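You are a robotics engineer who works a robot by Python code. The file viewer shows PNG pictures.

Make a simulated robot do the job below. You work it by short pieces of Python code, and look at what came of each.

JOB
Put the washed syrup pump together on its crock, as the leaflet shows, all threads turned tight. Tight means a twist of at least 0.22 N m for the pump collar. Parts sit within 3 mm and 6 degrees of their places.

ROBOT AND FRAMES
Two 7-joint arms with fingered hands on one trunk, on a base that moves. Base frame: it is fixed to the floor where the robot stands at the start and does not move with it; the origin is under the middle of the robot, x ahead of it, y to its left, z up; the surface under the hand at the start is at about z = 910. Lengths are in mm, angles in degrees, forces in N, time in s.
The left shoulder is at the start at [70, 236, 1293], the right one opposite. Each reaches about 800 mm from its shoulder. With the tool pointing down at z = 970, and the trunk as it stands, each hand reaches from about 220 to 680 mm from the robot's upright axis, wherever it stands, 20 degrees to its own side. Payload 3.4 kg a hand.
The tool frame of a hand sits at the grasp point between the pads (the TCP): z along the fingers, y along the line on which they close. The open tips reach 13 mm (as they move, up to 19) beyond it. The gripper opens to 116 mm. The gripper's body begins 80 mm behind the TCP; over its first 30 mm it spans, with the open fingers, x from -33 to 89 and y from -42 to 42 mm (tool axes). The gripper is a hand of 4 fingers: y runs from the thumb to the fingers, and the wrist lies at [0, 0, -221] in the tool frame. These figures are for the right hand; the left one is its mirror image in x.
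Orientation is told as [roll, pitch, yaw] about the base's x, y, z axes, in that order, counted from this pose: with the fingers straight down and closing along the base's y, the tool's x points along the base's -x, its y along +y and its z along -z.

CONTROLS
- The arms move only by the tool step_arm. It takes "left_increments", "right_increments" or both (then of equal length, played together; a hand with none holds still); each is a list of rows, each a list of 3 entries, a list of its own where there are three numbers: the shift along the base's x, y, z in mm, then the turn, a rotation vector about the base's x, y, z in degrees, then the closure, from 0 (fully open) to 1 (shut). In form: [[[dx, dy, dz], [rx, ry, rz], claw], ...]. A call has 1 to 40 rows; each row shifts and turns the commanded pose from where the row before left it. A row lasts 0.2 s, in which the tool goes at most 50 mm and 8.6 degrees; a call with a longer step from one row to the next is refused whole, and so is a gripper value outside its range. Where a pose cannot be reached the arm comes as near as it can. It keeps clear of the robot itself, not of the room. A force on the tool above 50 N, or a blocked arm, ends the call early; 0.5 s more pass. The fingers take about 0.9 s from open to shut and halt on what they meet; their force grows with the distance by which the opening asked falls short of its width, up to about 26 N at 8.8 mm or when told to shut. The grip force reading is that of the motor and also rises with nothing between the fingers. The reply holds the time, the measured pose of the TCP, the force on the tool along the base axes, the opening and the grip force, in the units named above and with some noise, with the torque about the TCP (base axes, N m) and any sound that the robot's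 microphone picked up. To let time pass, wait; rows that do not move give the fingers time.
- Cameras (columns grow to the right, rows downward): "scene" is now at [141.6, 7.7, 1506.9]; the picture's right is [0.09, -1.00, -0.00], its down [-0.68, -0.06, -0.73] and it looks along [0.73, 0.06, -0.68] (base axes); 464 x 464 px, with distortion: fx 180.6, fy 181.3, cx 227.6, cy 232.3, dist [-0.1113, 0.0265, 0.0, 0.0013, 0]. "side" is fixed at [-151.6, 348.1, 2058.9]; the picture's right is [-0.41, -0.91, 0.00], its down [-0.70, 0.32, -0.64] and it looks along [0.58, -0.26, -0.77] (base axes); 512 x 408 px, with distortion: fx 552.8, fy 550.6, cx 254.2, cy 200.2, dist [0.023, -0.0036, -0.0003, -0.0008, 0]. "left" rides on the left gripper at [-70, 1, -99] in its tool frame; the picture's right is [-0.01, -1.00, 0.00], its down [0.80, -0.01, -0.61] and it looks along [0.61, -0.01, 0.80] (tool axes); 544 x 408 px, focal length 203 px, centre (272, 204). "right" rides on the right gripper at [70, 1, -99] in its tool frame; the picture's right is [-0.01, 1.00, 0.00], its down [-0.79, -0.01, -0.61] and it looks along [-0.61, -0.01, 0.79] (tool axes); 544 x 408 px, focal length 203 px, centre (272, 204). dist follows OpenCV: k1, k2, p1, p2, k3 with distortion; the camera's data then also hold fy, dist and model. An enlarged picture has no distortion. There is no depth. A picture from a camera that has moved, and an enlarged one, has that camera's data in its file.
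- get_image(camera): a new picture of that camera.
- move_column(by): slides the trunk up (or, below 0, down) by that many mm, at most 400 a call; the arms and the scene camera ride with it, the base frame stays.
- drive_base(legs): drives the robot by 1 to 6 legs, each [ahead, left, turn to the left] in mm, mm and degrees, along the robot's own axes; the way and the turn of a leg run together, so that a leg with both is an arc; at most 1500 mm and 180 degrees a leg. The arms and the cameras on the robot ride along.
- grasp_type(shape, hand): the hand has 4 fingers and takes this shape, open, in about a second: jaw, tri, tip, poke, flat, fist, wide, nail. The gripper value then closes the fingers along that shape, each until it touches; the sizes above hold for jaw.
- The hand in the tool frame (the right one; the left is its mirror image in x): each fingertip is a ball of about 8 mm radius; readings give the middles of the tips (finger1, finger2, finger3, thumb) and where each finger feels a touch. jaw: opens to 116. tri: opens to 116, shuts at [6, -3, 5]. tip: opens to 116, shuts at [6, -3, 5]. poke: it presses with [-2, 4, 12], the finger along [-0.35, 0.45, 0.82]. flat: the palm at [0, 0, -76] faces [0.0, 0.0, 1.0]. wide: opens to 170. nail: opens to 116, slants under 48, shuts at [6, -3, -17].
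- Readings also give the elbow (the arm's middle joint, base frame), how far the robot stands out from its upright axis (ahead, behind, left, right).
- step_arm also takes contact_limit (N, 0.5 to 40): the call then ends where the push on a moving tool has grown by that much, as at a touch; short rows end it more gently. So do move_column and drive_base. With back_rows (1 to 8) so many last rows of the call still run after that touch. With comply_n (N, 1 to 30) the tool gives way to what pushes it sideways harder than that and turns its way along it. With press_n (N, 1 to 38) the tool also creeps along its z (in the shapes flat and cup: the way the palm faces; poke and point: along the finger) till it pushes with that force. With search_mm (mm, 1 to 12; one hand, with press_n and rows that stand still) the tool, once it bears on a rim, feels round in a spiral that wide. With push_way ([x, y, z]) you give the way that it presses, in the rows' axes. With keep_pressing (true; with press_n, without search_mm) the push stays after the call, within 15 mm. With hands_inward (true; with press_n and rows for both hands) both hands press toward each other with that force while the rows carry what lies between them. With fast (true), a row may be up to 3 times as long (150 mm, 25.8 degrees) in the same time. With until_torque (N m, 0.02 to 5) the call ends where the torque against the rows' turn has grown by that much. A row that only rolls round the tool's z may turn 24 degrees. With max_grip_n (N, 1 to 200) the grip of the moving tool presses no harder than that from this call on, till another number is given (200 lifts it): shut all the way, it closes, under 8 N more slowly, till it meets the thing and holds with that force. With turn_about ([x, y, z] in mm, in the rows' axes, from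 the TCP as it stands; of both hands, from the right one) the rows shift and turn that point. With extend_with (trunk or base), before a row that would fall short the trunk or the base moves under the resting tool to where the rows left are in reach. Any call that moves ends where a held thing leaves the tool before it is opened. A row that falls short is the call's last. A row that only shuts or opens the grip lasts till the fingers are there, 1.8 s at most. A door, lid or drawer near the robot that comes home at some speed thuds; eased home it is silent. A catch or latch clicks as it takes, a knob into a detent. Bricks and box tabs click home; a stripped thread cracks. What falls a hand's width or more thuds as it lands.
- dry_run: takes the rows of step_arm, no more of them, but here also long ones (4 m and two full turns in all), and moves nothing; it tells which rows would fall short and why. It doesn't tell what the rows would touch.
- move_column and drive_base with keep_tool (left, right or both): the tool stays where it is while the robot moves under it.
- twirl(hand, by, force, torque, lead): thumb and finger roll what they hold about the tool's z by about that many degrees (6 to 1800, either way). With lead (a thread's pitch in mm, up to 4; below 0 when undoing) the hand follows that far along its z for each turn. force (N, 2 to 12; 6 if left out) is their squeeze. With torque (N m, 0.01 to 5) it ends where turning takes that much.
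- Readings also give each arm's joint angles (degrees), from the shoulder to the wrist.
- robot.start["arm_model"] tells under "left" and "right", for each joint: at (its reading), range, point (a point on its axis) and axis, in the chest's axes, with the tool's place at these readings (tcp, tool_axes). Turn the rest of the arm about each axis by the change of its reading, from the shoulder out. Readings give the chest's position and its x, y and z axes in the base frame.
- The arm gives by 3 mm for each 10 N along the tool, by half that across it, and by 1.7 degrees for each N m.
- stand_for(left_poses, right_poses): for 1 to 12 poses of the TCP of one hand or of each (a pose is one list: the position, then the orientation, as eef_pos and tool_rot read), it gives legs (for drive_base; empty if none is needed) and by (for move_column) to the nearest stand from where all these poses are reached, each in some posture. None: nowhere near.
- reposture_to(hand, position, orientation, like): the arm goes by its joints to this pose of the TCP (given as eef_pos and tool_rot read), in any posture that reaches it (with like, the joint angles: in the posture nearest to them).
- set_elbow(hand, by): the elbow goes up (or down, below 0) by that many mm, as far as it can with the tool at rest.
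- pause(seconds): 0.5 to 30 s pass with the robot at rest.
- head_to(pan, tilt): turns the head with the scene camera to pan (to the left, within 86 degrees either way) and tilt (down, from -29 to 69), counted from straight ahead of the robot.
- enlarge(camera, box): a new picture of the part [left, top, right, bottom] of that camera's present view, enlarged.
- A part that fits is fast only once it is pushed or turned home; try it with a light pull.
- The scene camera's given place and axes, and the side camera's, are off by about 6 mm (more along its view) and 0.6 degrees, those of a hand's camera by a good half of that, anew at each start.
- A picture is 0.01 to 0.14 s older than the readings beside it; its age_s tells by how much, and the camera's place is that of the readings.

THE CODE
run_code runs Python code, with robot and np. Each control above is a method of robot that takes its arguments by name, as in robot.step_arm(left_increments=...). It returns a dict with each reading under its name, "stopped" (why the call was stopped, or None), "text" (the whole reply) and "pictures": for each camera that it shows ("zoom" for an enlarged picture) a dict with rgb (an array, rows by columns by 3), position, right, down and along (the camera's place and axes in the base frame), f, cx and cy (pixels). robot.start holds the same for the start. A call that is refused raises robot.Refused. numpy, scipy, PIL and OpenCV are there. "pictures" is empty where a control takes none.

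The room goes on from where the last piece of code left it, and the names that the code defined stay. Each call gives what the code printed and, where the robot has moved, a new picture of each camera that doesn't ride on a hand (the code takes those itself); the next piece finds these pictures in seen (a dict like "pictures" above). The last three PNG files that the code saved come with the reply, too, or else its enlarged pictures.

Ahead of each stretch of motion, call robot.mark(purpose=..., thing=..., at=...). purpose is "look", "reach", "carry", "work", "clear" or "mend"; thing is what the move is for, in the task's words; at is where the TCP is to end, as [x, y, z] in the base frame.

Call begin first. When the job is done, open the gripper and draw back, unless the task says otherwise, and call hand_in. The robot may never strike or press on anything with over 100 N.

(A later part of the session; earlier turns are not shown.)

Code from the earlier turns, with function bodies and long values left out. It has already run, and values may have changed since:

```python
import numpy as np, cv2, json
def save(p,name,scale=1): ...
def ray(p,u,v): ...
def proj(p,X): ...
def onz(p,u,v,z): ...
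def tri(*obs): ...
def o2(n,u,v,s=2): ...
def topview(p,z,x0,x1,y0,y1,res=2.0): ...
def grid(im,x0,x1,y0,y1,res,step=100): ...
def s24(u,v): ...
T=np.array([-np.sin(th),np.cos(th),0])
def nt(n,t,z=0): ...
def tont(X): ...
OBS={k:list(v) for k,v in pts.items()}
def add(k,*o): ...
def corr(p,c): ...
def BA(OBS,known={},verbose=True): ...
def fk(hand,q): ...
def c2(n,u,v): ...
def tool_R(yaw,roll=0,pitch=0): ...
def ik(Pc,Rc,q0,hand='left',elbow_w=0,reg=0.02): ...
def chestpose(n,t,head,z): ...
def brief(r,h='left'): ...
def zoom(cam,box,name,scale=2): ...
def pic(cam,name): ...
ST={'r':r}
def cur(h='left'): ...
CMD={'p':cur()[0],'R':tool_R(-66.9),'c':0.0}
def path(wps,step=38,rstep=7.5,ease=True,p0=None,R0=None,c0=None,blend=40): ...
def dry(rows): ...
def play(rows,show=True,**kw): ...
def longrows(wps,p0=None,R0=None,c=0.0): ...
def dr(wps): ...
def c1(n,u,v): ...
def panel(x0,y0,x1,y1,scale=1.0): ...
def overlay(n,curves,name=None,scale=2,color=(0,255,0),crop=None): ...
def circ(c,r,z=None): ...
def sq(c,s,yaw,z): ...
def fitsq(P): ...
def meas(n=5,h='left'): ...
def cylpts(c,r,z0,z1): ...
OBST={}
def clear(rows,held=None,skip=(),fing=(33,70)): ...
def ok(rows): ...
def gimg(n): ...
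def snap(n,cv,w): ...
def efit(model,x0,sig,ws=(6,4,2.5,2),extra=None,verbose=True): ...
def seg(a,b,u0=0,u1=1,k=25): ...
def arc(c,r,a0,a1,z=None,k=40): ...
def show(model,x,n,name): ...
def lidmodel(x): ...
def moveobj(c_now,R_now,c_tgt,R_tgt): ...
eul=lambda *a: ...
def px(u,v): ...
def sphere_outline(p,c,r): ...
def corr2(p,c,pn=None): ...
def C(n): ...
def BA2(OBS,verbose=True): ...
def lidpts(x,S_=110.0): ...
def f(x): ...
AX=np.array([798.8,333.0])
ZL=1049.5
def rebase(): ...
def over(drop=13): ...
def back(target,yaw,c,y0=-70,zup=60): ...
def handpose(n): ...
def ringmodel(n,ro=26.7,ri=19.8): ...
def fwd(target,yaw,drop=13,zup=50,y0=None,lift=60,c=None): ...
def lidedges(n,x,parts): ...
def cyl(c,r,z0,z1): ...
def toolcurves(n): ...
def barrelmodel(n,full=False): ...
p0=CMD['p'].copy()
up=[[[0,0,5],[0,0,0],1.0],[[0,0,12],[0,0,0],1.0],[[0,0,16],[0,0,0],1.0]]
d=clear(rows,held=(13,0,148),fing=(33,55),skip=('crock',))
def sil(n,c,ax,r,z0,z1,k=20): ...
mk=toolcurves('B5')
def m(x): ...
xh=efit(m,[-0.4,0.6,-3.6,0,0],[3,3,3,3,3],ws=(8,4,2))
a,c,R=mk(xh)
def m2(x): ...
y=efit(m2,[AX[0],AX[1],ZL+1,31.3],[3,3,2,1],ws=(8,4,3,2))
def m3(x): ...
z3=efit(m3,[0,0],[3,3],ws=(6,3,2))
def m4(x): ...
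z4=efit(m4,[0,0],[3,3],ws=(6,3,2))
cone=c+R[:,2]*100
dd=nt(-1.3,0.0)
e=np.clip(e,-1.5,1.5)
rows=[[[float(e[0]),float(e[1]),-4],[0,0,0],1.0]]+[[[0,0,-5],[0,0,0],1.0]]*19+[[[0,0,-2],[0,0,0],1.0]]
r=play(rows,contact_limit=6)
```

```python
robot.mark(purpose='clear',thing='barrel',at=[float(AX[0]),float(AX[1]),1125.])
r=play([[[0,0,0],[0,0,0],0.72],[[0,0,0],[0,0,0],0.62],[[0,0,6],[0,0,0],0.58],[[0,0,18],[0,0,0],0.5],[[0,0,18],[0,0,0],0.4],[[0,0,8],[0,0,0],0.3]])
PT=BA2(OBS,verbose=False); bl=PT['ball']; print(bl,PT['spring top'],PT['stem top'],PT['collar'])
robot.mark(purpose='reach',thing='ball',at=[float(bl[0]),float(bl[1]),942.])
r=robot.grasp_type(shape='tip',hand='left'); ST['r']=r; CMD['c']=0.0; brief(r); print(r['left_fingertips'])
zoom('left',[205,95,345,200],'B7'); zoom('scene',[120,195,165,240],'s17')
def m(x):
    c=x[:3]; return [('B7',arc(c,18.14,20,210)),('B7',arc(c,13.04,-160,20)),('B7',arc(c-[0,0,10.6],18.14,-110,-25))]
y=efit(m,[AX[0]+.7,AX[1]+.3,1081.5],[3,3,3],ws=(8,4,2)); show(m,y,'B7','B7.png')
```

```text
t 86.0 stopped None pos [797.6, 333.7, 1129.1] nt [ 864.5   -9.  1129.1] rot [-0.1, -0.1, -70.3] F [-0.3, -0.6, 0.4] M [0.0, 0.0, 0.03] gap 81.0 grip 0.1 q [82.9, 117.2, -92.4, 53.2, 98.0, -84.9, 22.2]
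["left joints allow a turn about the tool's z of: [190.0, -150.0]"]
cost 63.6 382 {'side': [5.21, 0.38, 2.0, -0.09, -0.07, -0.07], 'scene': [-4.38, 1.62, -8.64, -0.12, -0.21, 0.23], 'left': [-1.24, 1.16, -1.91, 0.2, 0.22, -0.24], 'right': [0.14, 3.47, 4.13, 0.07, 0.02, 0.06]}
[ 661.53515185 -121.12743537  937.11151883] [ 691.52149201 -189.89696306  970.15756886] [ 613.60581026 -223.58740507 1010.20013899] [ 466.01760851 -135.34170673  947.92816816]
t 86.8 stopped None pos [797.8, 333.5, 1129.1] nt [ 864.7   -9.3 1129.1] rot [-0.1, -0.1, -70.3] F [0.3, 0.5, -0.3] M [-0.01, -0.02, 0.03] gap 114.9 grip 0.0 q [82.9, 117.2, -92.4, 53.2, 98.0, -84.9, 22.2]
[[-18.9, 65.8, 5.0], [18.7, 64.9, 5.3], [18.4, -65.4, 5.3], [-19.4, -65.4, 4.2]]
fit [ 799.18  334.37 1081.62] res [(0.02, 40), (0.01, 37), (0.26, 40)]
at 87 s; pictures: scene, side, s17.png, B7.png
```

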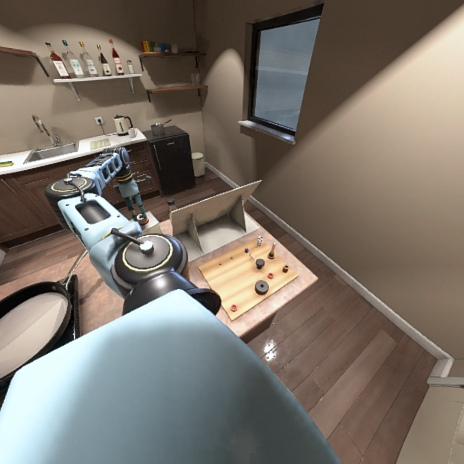

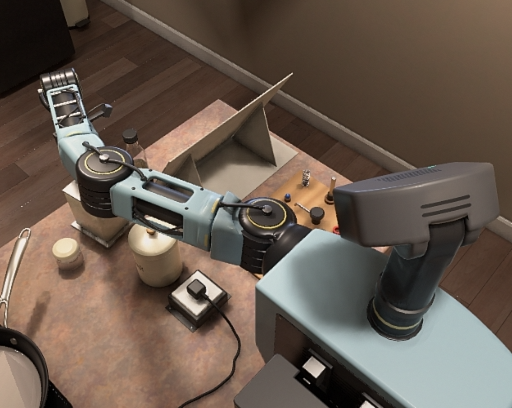

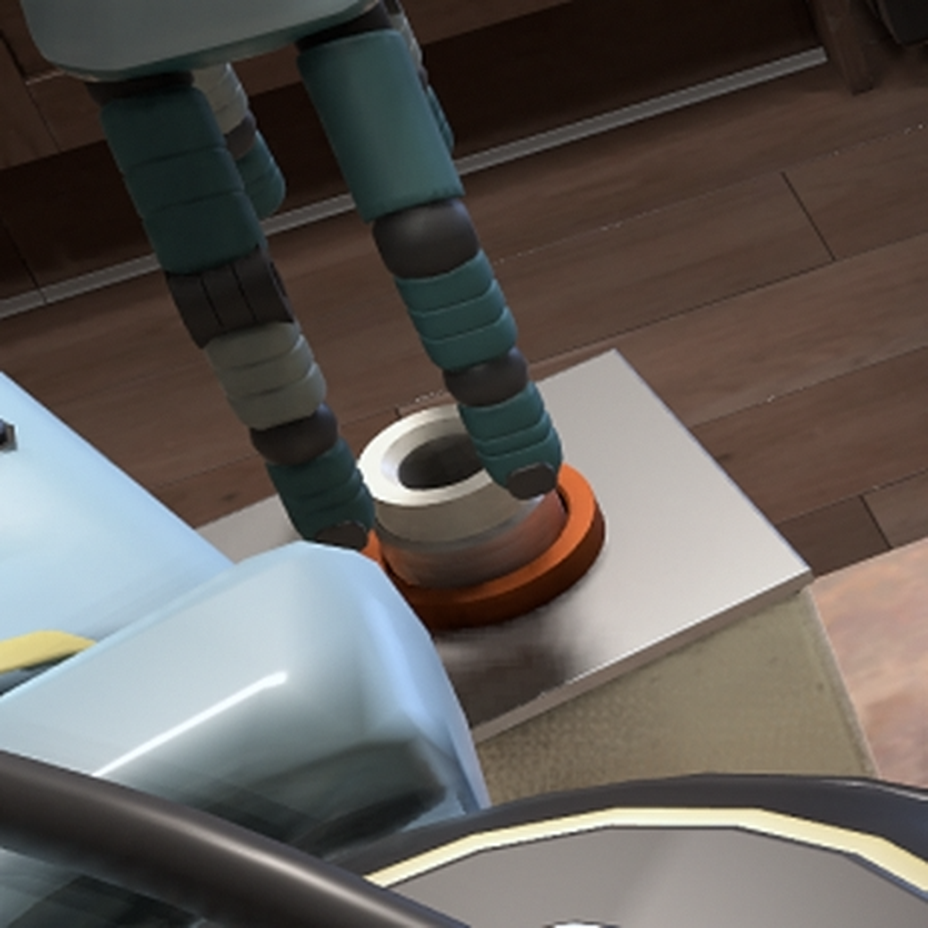

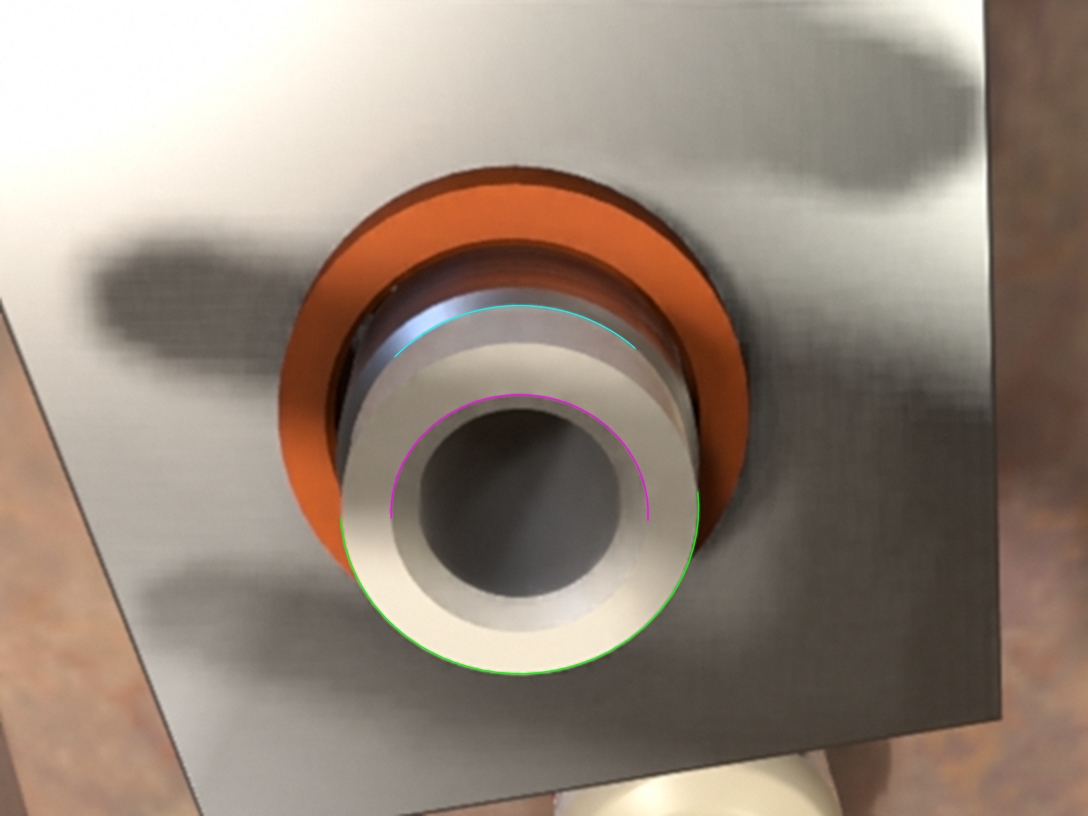

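```python
AX=np.array([799.4,333.8]); ZL=1050.7; ZB=1081.6
OBST['crock']=cylpts(AX.tolist()+[0],19,1050,1082)
for k,o in {'bend':[('a1',173,445),('b1',153,389),('r1',791,516),('s2',386,259)],'tip':[('a1',157,461),('b1',144,397),('s2',381,262)],'mid':[('a1',300,526),('b1',206,462)]}.items():
    X,e=tri(*[c2(*q) for q in o]); print(k,X,tont(X).round(1),e)
print(tont(PT['head top']),tont(bl))
def toolpt(n,u,v,x):
    ph,Rh=handpose(n); o,d=ray(*c2(n,u,v)); o=Rh.T@(o-ph); d=Rh.T@d; return (o+d*(x-o[0])/d[0]).round(1)
print('G5 joints',toolpt('G5',785,410,-19),toolpt('G5',655,350,-19),toolpt('G5',790,600,-19))
print('L4 joints',toolpt('L4',742,403,-19),toolpt('L4',620,348,-19))
print('L1 joints',toolpt('L1',835,430,-19),toolpt('L1',795,345,-19))
```

```text
bend [ 627.6 -130.4  938. ] [ 524.8 -368.   938. ] [0.5, 0.5, 0.5, 0.7]
tip [ 633.6 -129.6  926.7] [ 530.7 -369.6  926.7] [0.5, 0.3, 0.2]
mid [ 577.1 -138.5  961.3] [ 475.3 -355.5  961.3] [1.0, 1.0]
[ 459.801498   -367.86485185  959.2747953 ] [ 559.67315405 -372.9163088   937.11151883]
G5 joints [-19.  -49.1 -33.3] [-19.  -27.2  -8.1] [-19.  -30.4 -74.2]
L4 joints [-19.  -40.9 -30.9] [-19.  -18.2  -7.2]
L1 joints [-19.  -56.  -39.6] [-19.  -65.5  -4.3]
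at 87 s; pictures: none, as the robot has not moved
```

```python
rebase(); YB=-122
tgt=np.array([bl[0],bl[1],975])-tool_R(YB)@[-19,0,0]
w=over()
rows=path([(w[0],tool_R(-76),0.2),(w[1],tool_R(-88),0.4),(nt(580,-200,1195),tool_R(-102),0.6),(tgt+nt(-5,15,75),tool_R(YB+3),0.76),(tgt,tool_R(YB),0.76)],step=38,blend=40)
d=clear(rows,fing=(33,62))
if ok(rows) and d>12:
    r=play(rows); print(r['left_fingertips'],r['left_elbow']); pic('left','K0'); zoom('left',[215,95,335,215],'K1')
    overlay('K1',[sphere_outline(C('K1'),bl,6.75)],'K1.png')
```

```text
clearance {'leaflet': (23, 8), 'piston': (57, 19), 'spring': (26, 19), 'head': (51, 19), 'crock': (40, 0)}
20 every row is in reach
t 92.2 stopped None pos [674.2, -106.9, 972.6] nt [ 576.9 -364.9  972.6] rot [-0.4, 0.3, -121.6] F [0.8, -0.2, -0.3] M [0.02, 0.04, 0.0] gap 28.7 grip 0.0 q [59.4, 75.9, -82.9, 82.2, 85.5, -66.8, 41.9]
["left joints allow a turn about the tool's z of: [210.0, -130.0]"]
[[-19.2, 22.2, 5.2], [18.6, 22.7, 4.3], [19.5, -21.7, 5.1], [-19.3, -22.1, 4.0]] [568.7, 151.4, 1318.6]
at 92 s; pictures: scene, side, K0.png, K1.png
```

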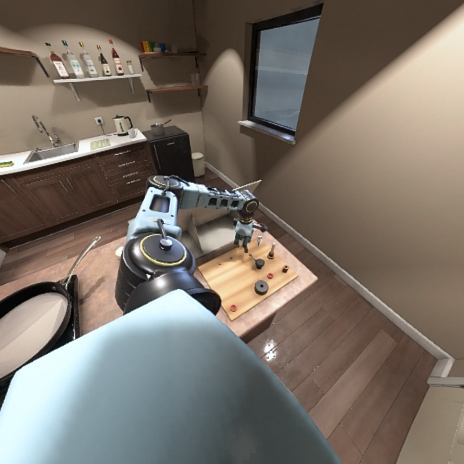

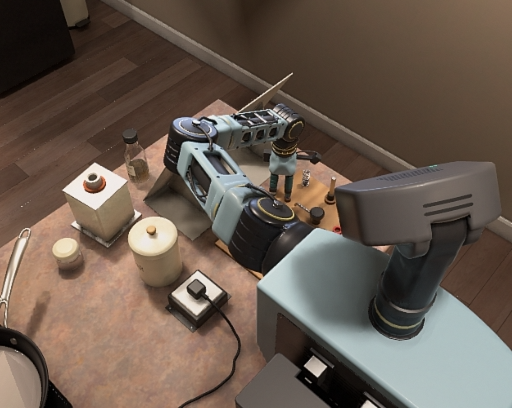

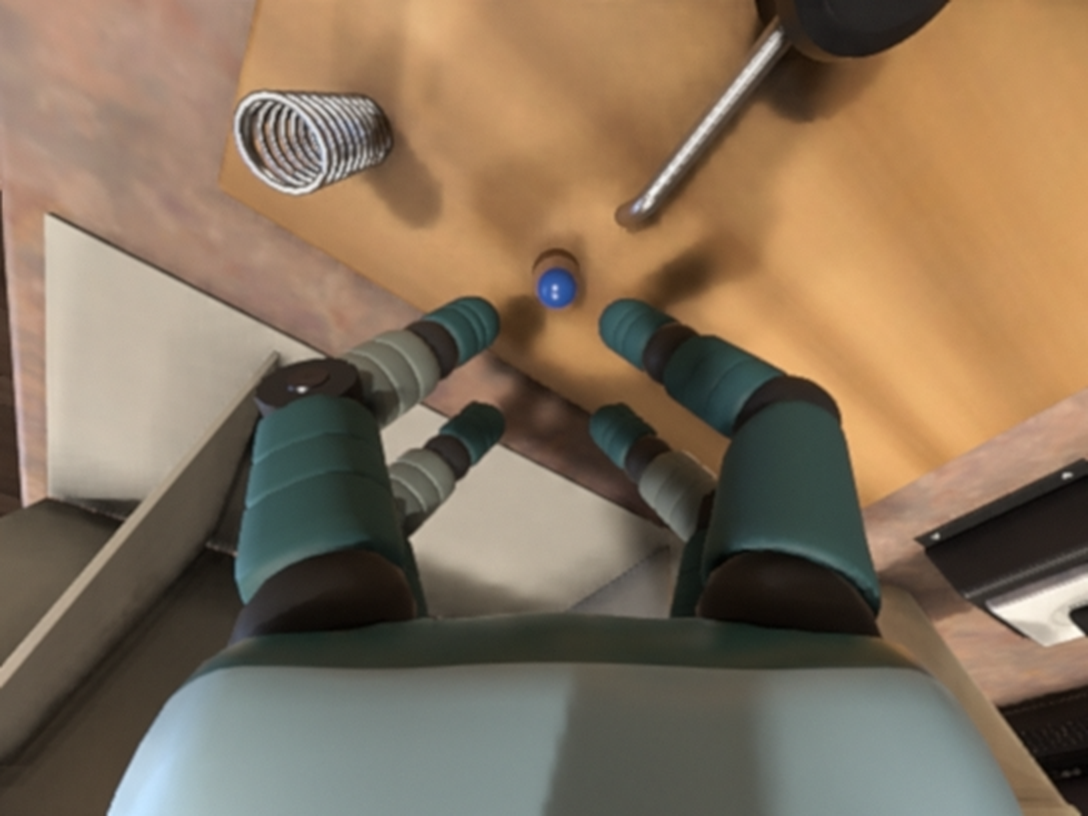

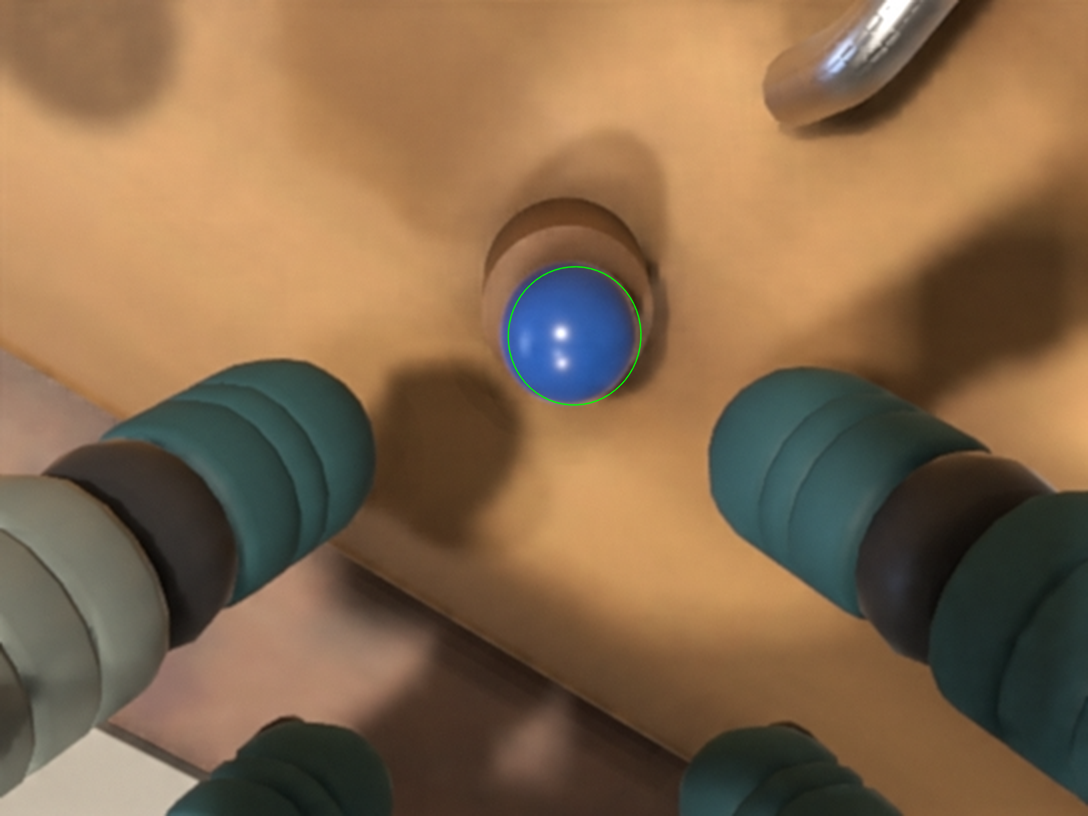

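```python
def ballfit(n,x0,r=6.75,sig=(3,3,.05,1),ws=(8,4,2)):
    def m(x): return [(n,sphere_outline(C(n),x[:3],x[3]))]
    x=efit(m,[*x0,r],sig,ws=ws); return x,m
xk,m=ballfit('K1',bl)
ph,Rh=handpose('K1'); print(ph,cur()[0])
CMD['p']=(ph+cur()[0])/2; CMD['R']=cur()[1]
tgt=xk[:3]+[0,0,0.8]-tool_R(YB)@[-19.2,0,4.3]
r=play(path([(tgt+[0,0,12],tool_R(YB),0.78),(tgt,tool_R(YB),0.8)],step=14,blend=4)); print(r['left_fingertips'],r.get('left_touch'))
zoom('left',[225,120,325,200],'K2'); zoom('side',[262,172,312,222],'s18')
ph,Rh=handpose('K2')
xk2,m=ballfit('K2',ph+Rh@[-19.2,0,5.1],r=xk[3],sig=(3,3,3,.01),ws=(20,10,4,2)); show(m,xk2,'K2','K2.png'); print('ball in tool',Rh.T@(xk2[:3]-ph),'world',xk2[:3])
```

```text
fit [ 662.01 -121.69  937.11    6.78] res [(0.17, 53)]
[ 674.26709048 -107.88827197  973.02567507] [ 674.2 -106.9  972.6]
t 93.4 stopped None pos [671.9, -104.3, 944.3] nt [ 575.8 -361.6  944.3] rot [0.4, -0.1, -122.3] F [0.1, -0.2, -1.3] M [-0.02, 0.05, -0.01] gap 23.1 grip 0.1 q [56.1, 74.2, -83.8, 80.1, 85.0, -61.9, 41.3]
["left joints allow a turn about the tool's z of: [210.0, -130.0]"]
[[-18.9, 18.9, 3.3], [19.5, 20.3, 5.5], [18.7, -19.3, 5.5], [-18.5, -20.5, 4.6]] None
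fit [ 660.99 -121.41  939.54    6.78] res [(0.31, 52)]
ball in tool [-20.52019395   0.21395125   4.48441219] world [ 660.99086749 -121.41284247  939.54069349]
at 93 s; pictures: scene, side, s18.png, K2.png
```

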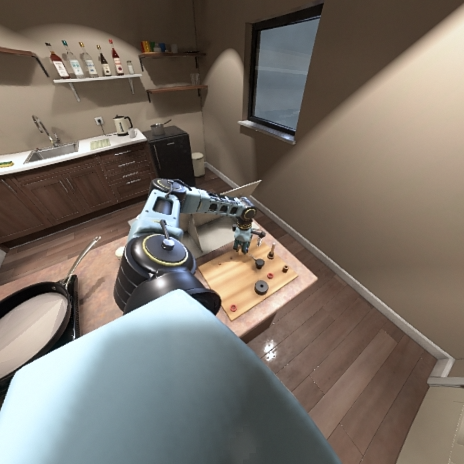

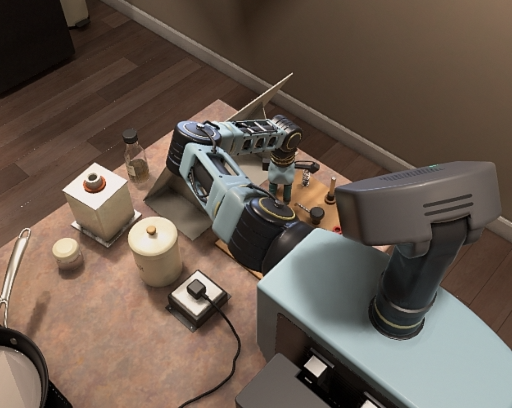

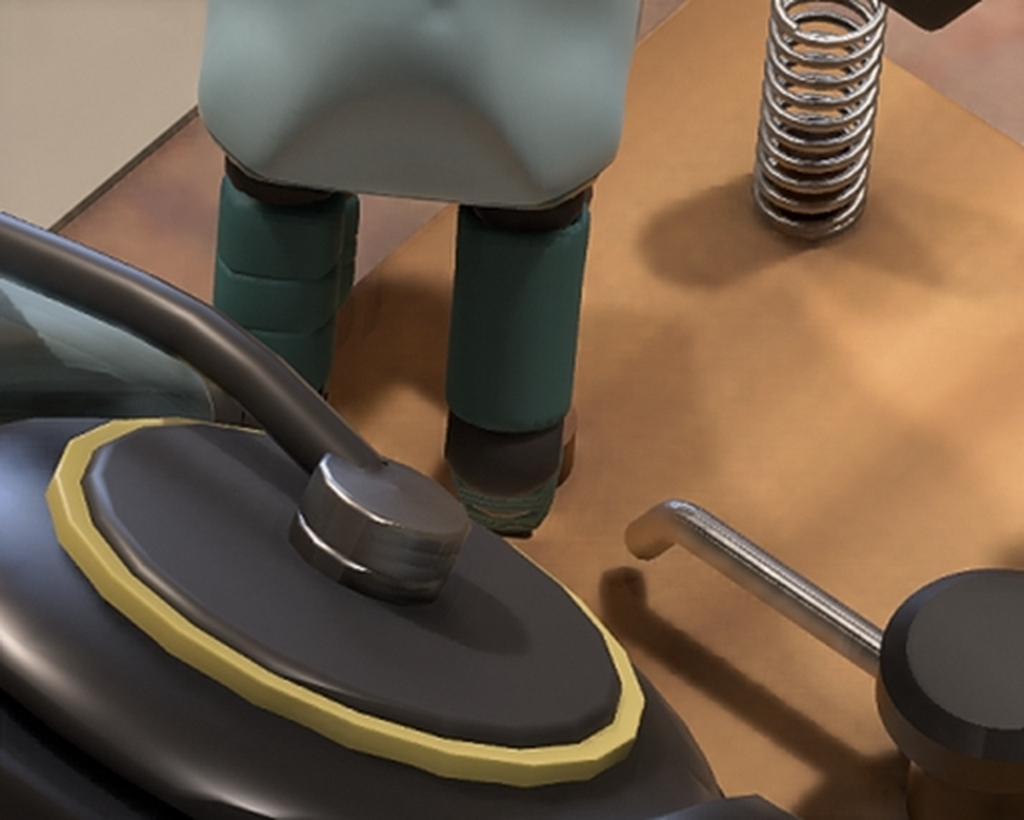

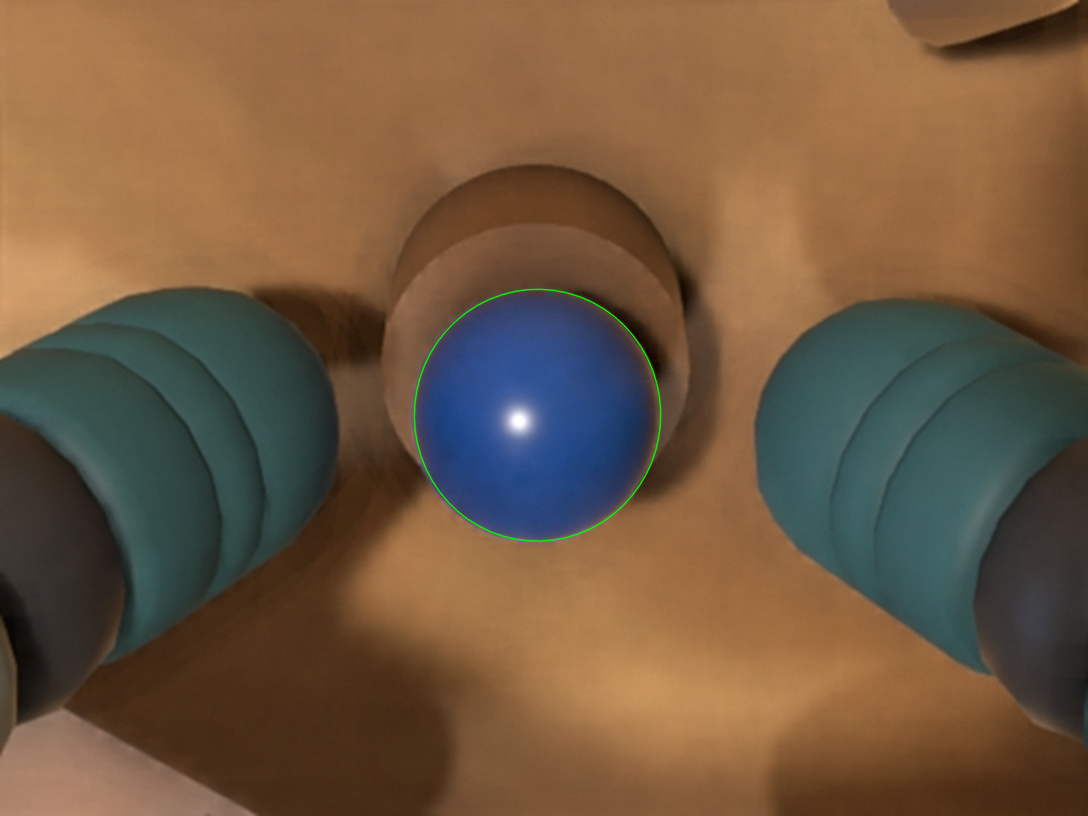

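```python
d=tool_R(YB)@np.array([-0.7,0.2,1.4])
r=play([[[float(v) for v in d],[0,0,0],0.83]])
r=play([[[0,0,0],[0,0,0],1.0]],max_grip_n=4); print(r['left_fingertips'],r.get('left_touch'))
zoom('left',[225,120,325,200],'K3')
robot.mark(purpose='carry',thing='ball',at=[float(AX[0]+6.5),float(AX[1]+18),1093.])
r=play([[[0,0,3],[0,0,0],1.0],[[0,0,5],[0,0,0],1.0]]); print(r['left_fingertips'],r.get('left_touch'))
zoom('left',[225,120,325,200],'K4')
ph,Rh=handpose('K4')
xk2,m=ballfit('K4',ph+Rh@[-19.3,0,4.3],r=6.78,sig=(3,3,3,.01),ws=(20,10,4,2)); show(m,xk2,'K4','K4.png'); print('ball in tool',Rh.T@(xk2[:3]-ph))
```

```text
t 94.6 stopped None pos [670.5, -104.0, 942.1] nt [ 574.7 -360.7  942.1] rot [0.4, -0.1, -122.2] F [0.0, 0.1, 0.3] M [0.01, 0.01, 0.01] gap 17.8 grip 0.0 q [58.6, 73.8, -87.3, 79.7, 85.8, -61.0, 41.3]
["left joints allow a turn about the tool's z of: [210.0, -130.0]"]
t 95.7 stopped None pos [670.3, -104.1, 942.6] nt [ 574.5 -360.7  942.6] rot [0.4, -0.2, -122.3] F [0.1, 0.3, -0.1] M [-0.02, 0.02, 0.01] gap 5.8 grip 4.1 q [58.7, 73.9, -87.4, 79.7, 85.9, -61.0, 41.3]
["left joints allow a turn about the tool's z of: [210.0, -130.0]"]
[[-18.8, 13.7, 4.8], [19.4, 6.8, 4.3], [19.6, -5.9, 4.5], [-17.6, -12.0, 5.2]] [[-18.0, 8.4, 5.2], None, None, [-17.7, -7.5, 4.0]]
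t 96.6 stopped None pos [671.3, -105.5, 948.3] nt [ 574.8 -362.4  948.3] rot [0.4, -0.2, -122.3] F [-0.1, 0.3, 0.6] M [-0.01, 0.02, -0.02] gap 5.9 grip 4.1 q [59.3, 74.5, -87.0, 80.6, 85.8, -61.9, 41.5]
["left joints allow a turn about the tool's z of: [210.0, -130.0]"]
[[-18.8, 13.7, 4.8], [18.7, 6.4, 5.0], [19.6, -5.9, 4.5], [-18.5, -12.4, 3.9]] [[-17.8, 8.1, 4.4], None, None, [-18.2, -5.9, 3.7]]
fit [ 662.54 -123.51  947.58    6.78] res [(0.22, 43)]
ball in tool [-19.98807927   0.81378243   1.26707265]
at 97 s; pictures: scene, side, K3.png, K4.png
```

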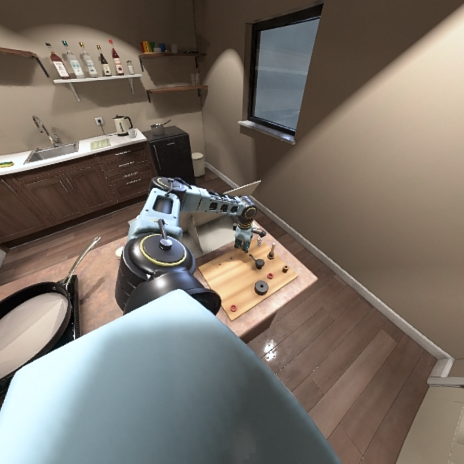

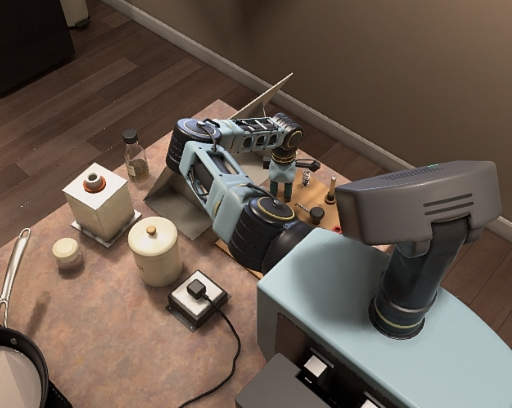

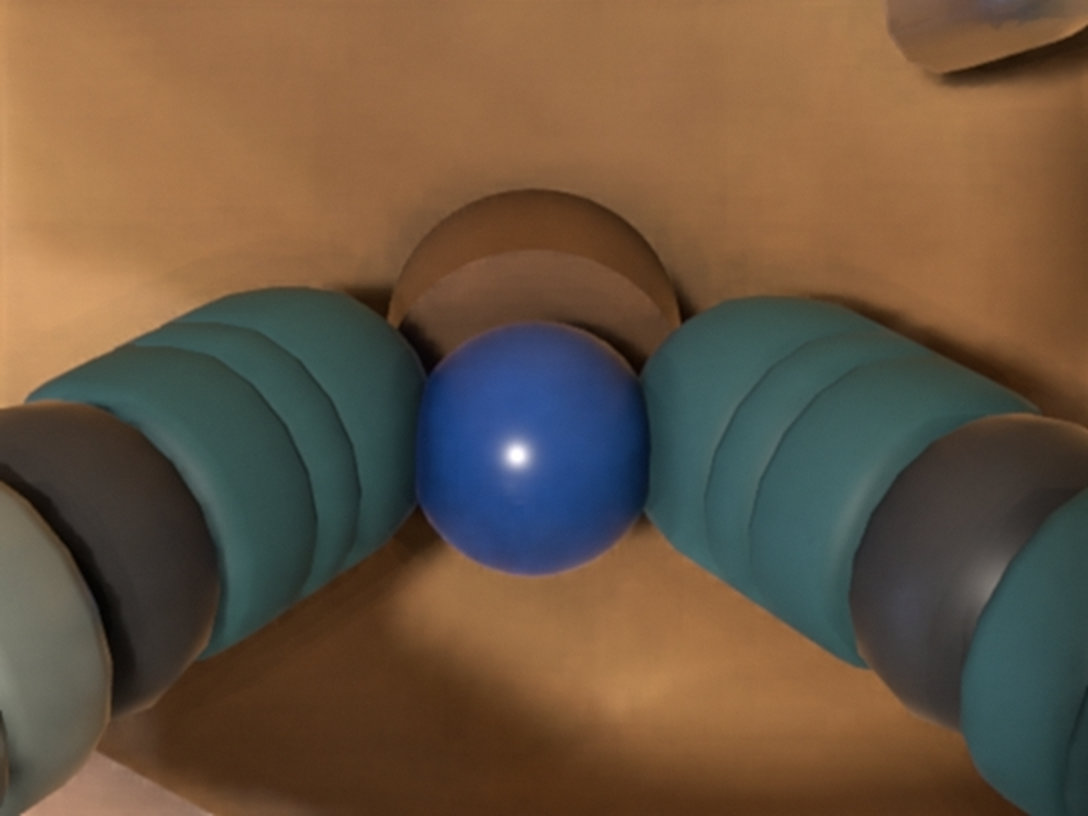

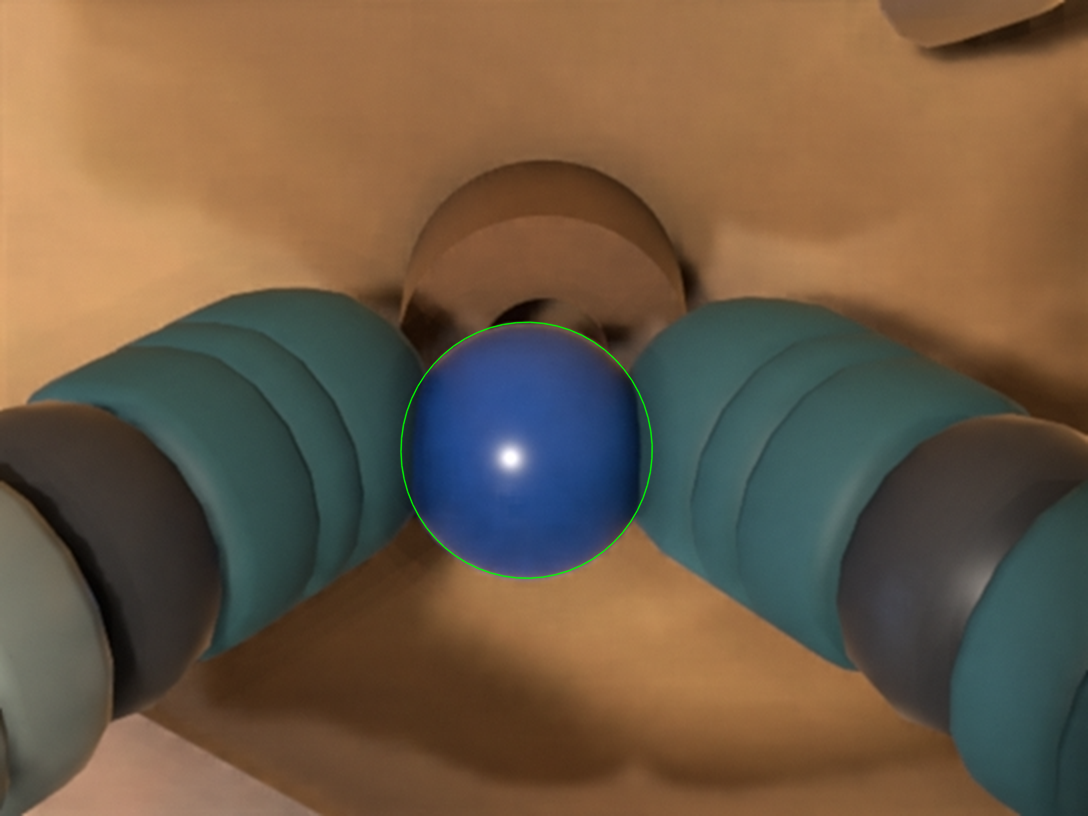

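```python
rebase(); BT=np.array([-18.4,0.8,4.2]); YC=-115
tg=np.array([AX[0],AX[1],ZB+22])-tool_R(YC)@BT
wp=fwd(tg,YC,drop=14,zup=30,lift=70); wp[1]=(nt(572,-200,1200),wp[1][1],None)
rows=path(wp,step=32,blend=42)
d=clear(rows,fing=(33,58),skip=('crock',))
if ok(rows) and d>15:
    r=play(rows); print(r['left_fingertips'],r.get('left_touch'))
    zoom('left',[215,100,335,200],'K5'); zoom('scene',[120,190,165,235],'s19')
    def mouth(n,x0,yawcam,arcs=None):
        a=yawcam
        def m(x):
            c=x[:3]; return [(n,arc(c,18.14,a-45,a+45)),(n,arc(c,13.04,a-60,a+60)),(n,arc(c-[0,0,10.6],18.14,a-40,a+40)),(n,arc(c+[0,0,ZL+7.4-ZB],26.7,a-50,a+50))]+[(n,arc(c,*q)) for q in (arcs or [])]
        return efit(m,x0,[3,3,.7],ws=(10,6,3,2)),m
    y,m=mouth('K5',[*AX,ZB],YC)
    ph,Rh=handpose('K5'); bw=ph+Rh@BT; print('ball',bw.round(1),'offset',(y-bw).round(1))
    overlay('K5',[q for _,q in m(y)]+[sphere_outline(C('K5'),bw,7)],'K5.png')
```

```text
clearance {'leaflet': (27, 13), 'piston': (44, 0), 'spring': (22, 0), 'head': (50, 0)}
25 every row is in reach
t 102.3 stopped None pos [807.9, 351.0, 1108.4] nt [ 880.8    2.8 1108.4] rot [-0.1, -0.1, -115.0] F [-0.1, -0.2, 0.2] M [-0.04, 0.03, 0.01] gap 5.5 grip 4.2 q [85.2, 112.4, -97.8, 42.2, 100.4, -83.2, -29.1]
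["left joints allow a turn about the tool's z of: [140.0, -200.0]"]
[[-18.4, 13.8, 3.5], [18.7, 6.4, 5.0], [19.6, -5.9, 4.5], [-18.2, -12.0, 4.7]] [[-18.2, 7.9, 4.1], None, None, [-17.3, -6.4, 4.1]]
fit [ 800.    334.06 1081.37] res [(0.23, 37), (0.21, 40), (0.05, 40), (0.88, 9)]
ball [ 801.4  335.  1104.6] offset [ -1.4  -1.  -23.2]
at 102 s; pictures: scene, side, s19.png, K5.png
```

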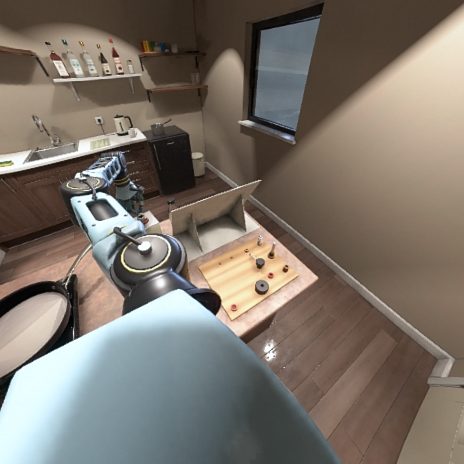

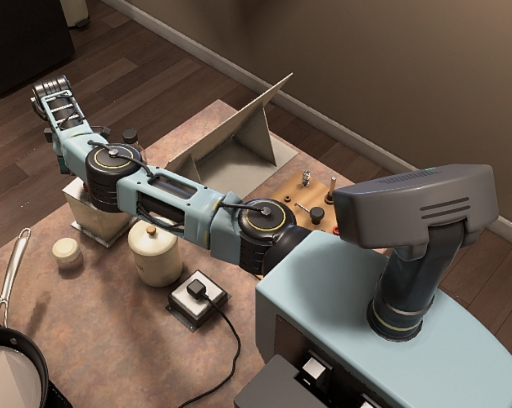

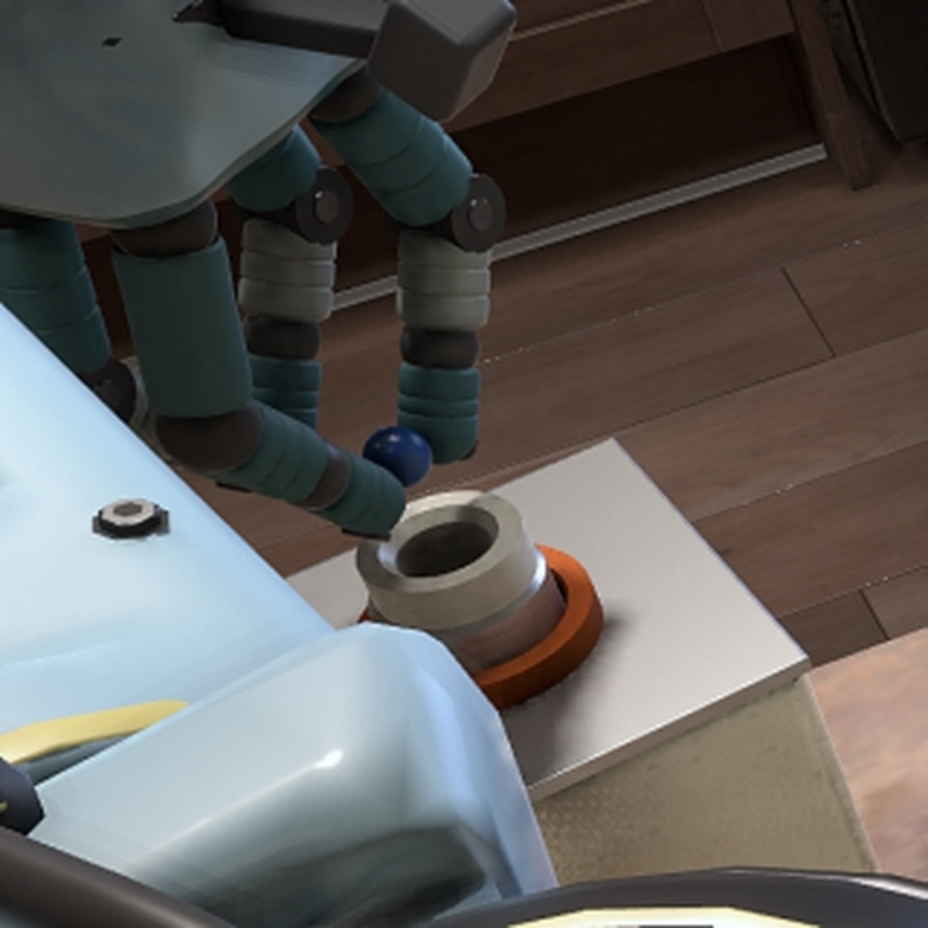

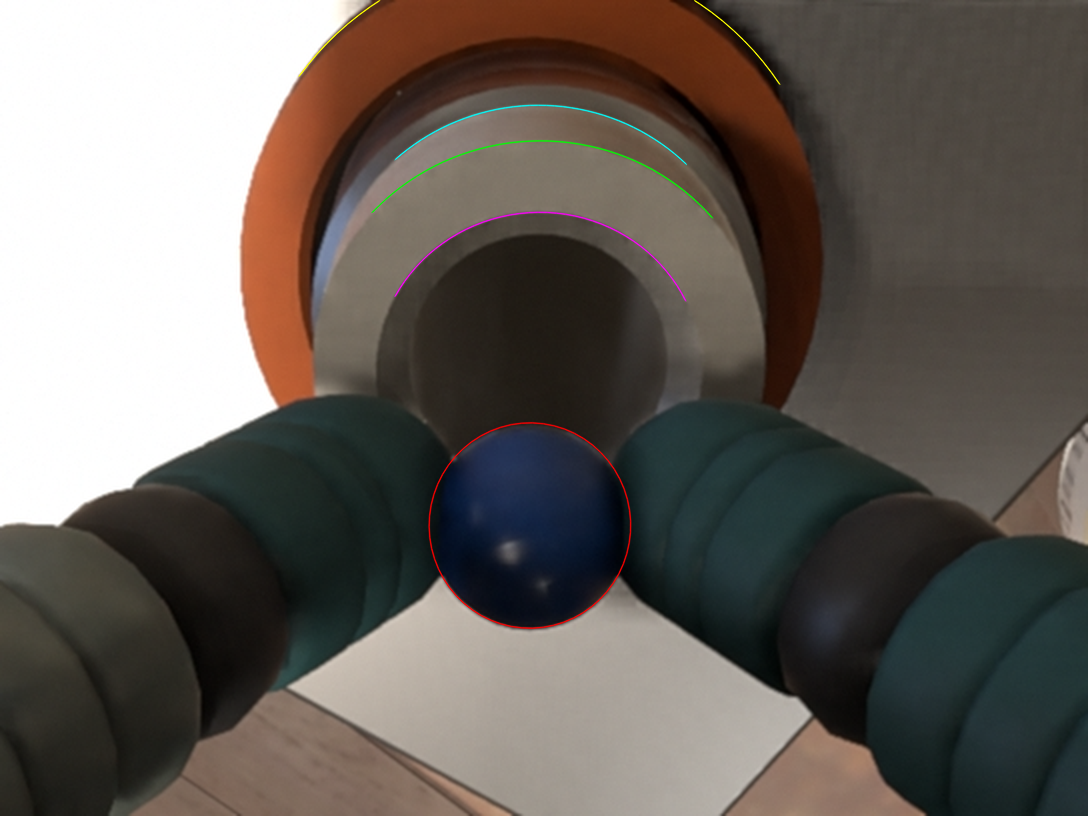

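```python
r=play([[[-0.6,-1.1,-8],[0,0,0],1.0],[[0,0,-4.5],[0,0,0],1.0]])
robot.mark(purpose='clear',thing='ball',at=[808.,350.,1150.])
r=play([[[0,0,0],[0,0,0],0.78]]); print(r['text'][-300:])
zoom('left',[215,100,335,200],'K6')
r=play([[[0,0,10],[0,0,0],0.76],[[0,0,22],[0,0,0],0.74],[[0,0,18],[0,0,0],0.72]])
zoom('left',[235,70,315,150],'K7'); zoom('scene',[120,190,165,235],'s20')
```

```text
t 103.0 stopped None pos [806.1, 350.3, 1095.6] nt [ 878.9    2.9 1095.6] rot [-0.1, -0.1, -115.0] F [0.1, 1.2, 2.4] M [-0.02, 0.04, 0.02] gap 5.5 grip 4.3 q [87.6, 112.3, -103.1, 42.8, 102.1, -80.4, -28.8]
["left joints allow a turn about the tool's z of: [140.0, -200.0]"]
t 104.3 stopped None pos [807.1, 349.6, 1097.9] nt [ 879.6    1.8 1097.9] rot [-0.1, -0.1, -115.0] F [-0.3, 0.0, 0.5] M [-0.04, -0.02, 0.0] gap 26.0 grip 0.1 q [87.7, 112.4, -103.2, 42.9, 102.1, -80.3, -28.8]
["left joints allow a turn about the tool's z of: [140.0, -200.0]", 'heard: thud']
.0]
trunk travel left (down, up): [-875.0, 65.0]
robot x, y, heading: [50.9, 92.2, -66.7]
stands out: [533.0, 263.0, 854.0, 448.0]
chest position: [53.0, 98.0, 1367.5]
chest axes: [[0.3933, -0.9194, -0.0012], [0.9194, 0.3933, -0.0014], [0.0017, -0.0005, 1.0]]
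head pan, tilt: [57.9, 44.9]
heard: thud
t 105.5 stopped None pos [807.7, 349.4, 1146.5] nt [ 880.     1.4 1146.5] rot [-0.1, -0.1, -115.0] F [0.6, 0.1, 0.2] M [0.0, -0.01, 0.0] gap 32.2 grip 0.1 q [81.3, 113.8, -89.8, 44.0, 98.1, -87.1, -28.1]
["left joints allow a turn about the tool's z of: [140.0, -200.0]"]
at 105 s; pictures: scene, side, K6.png, K7.png, s20.png
```

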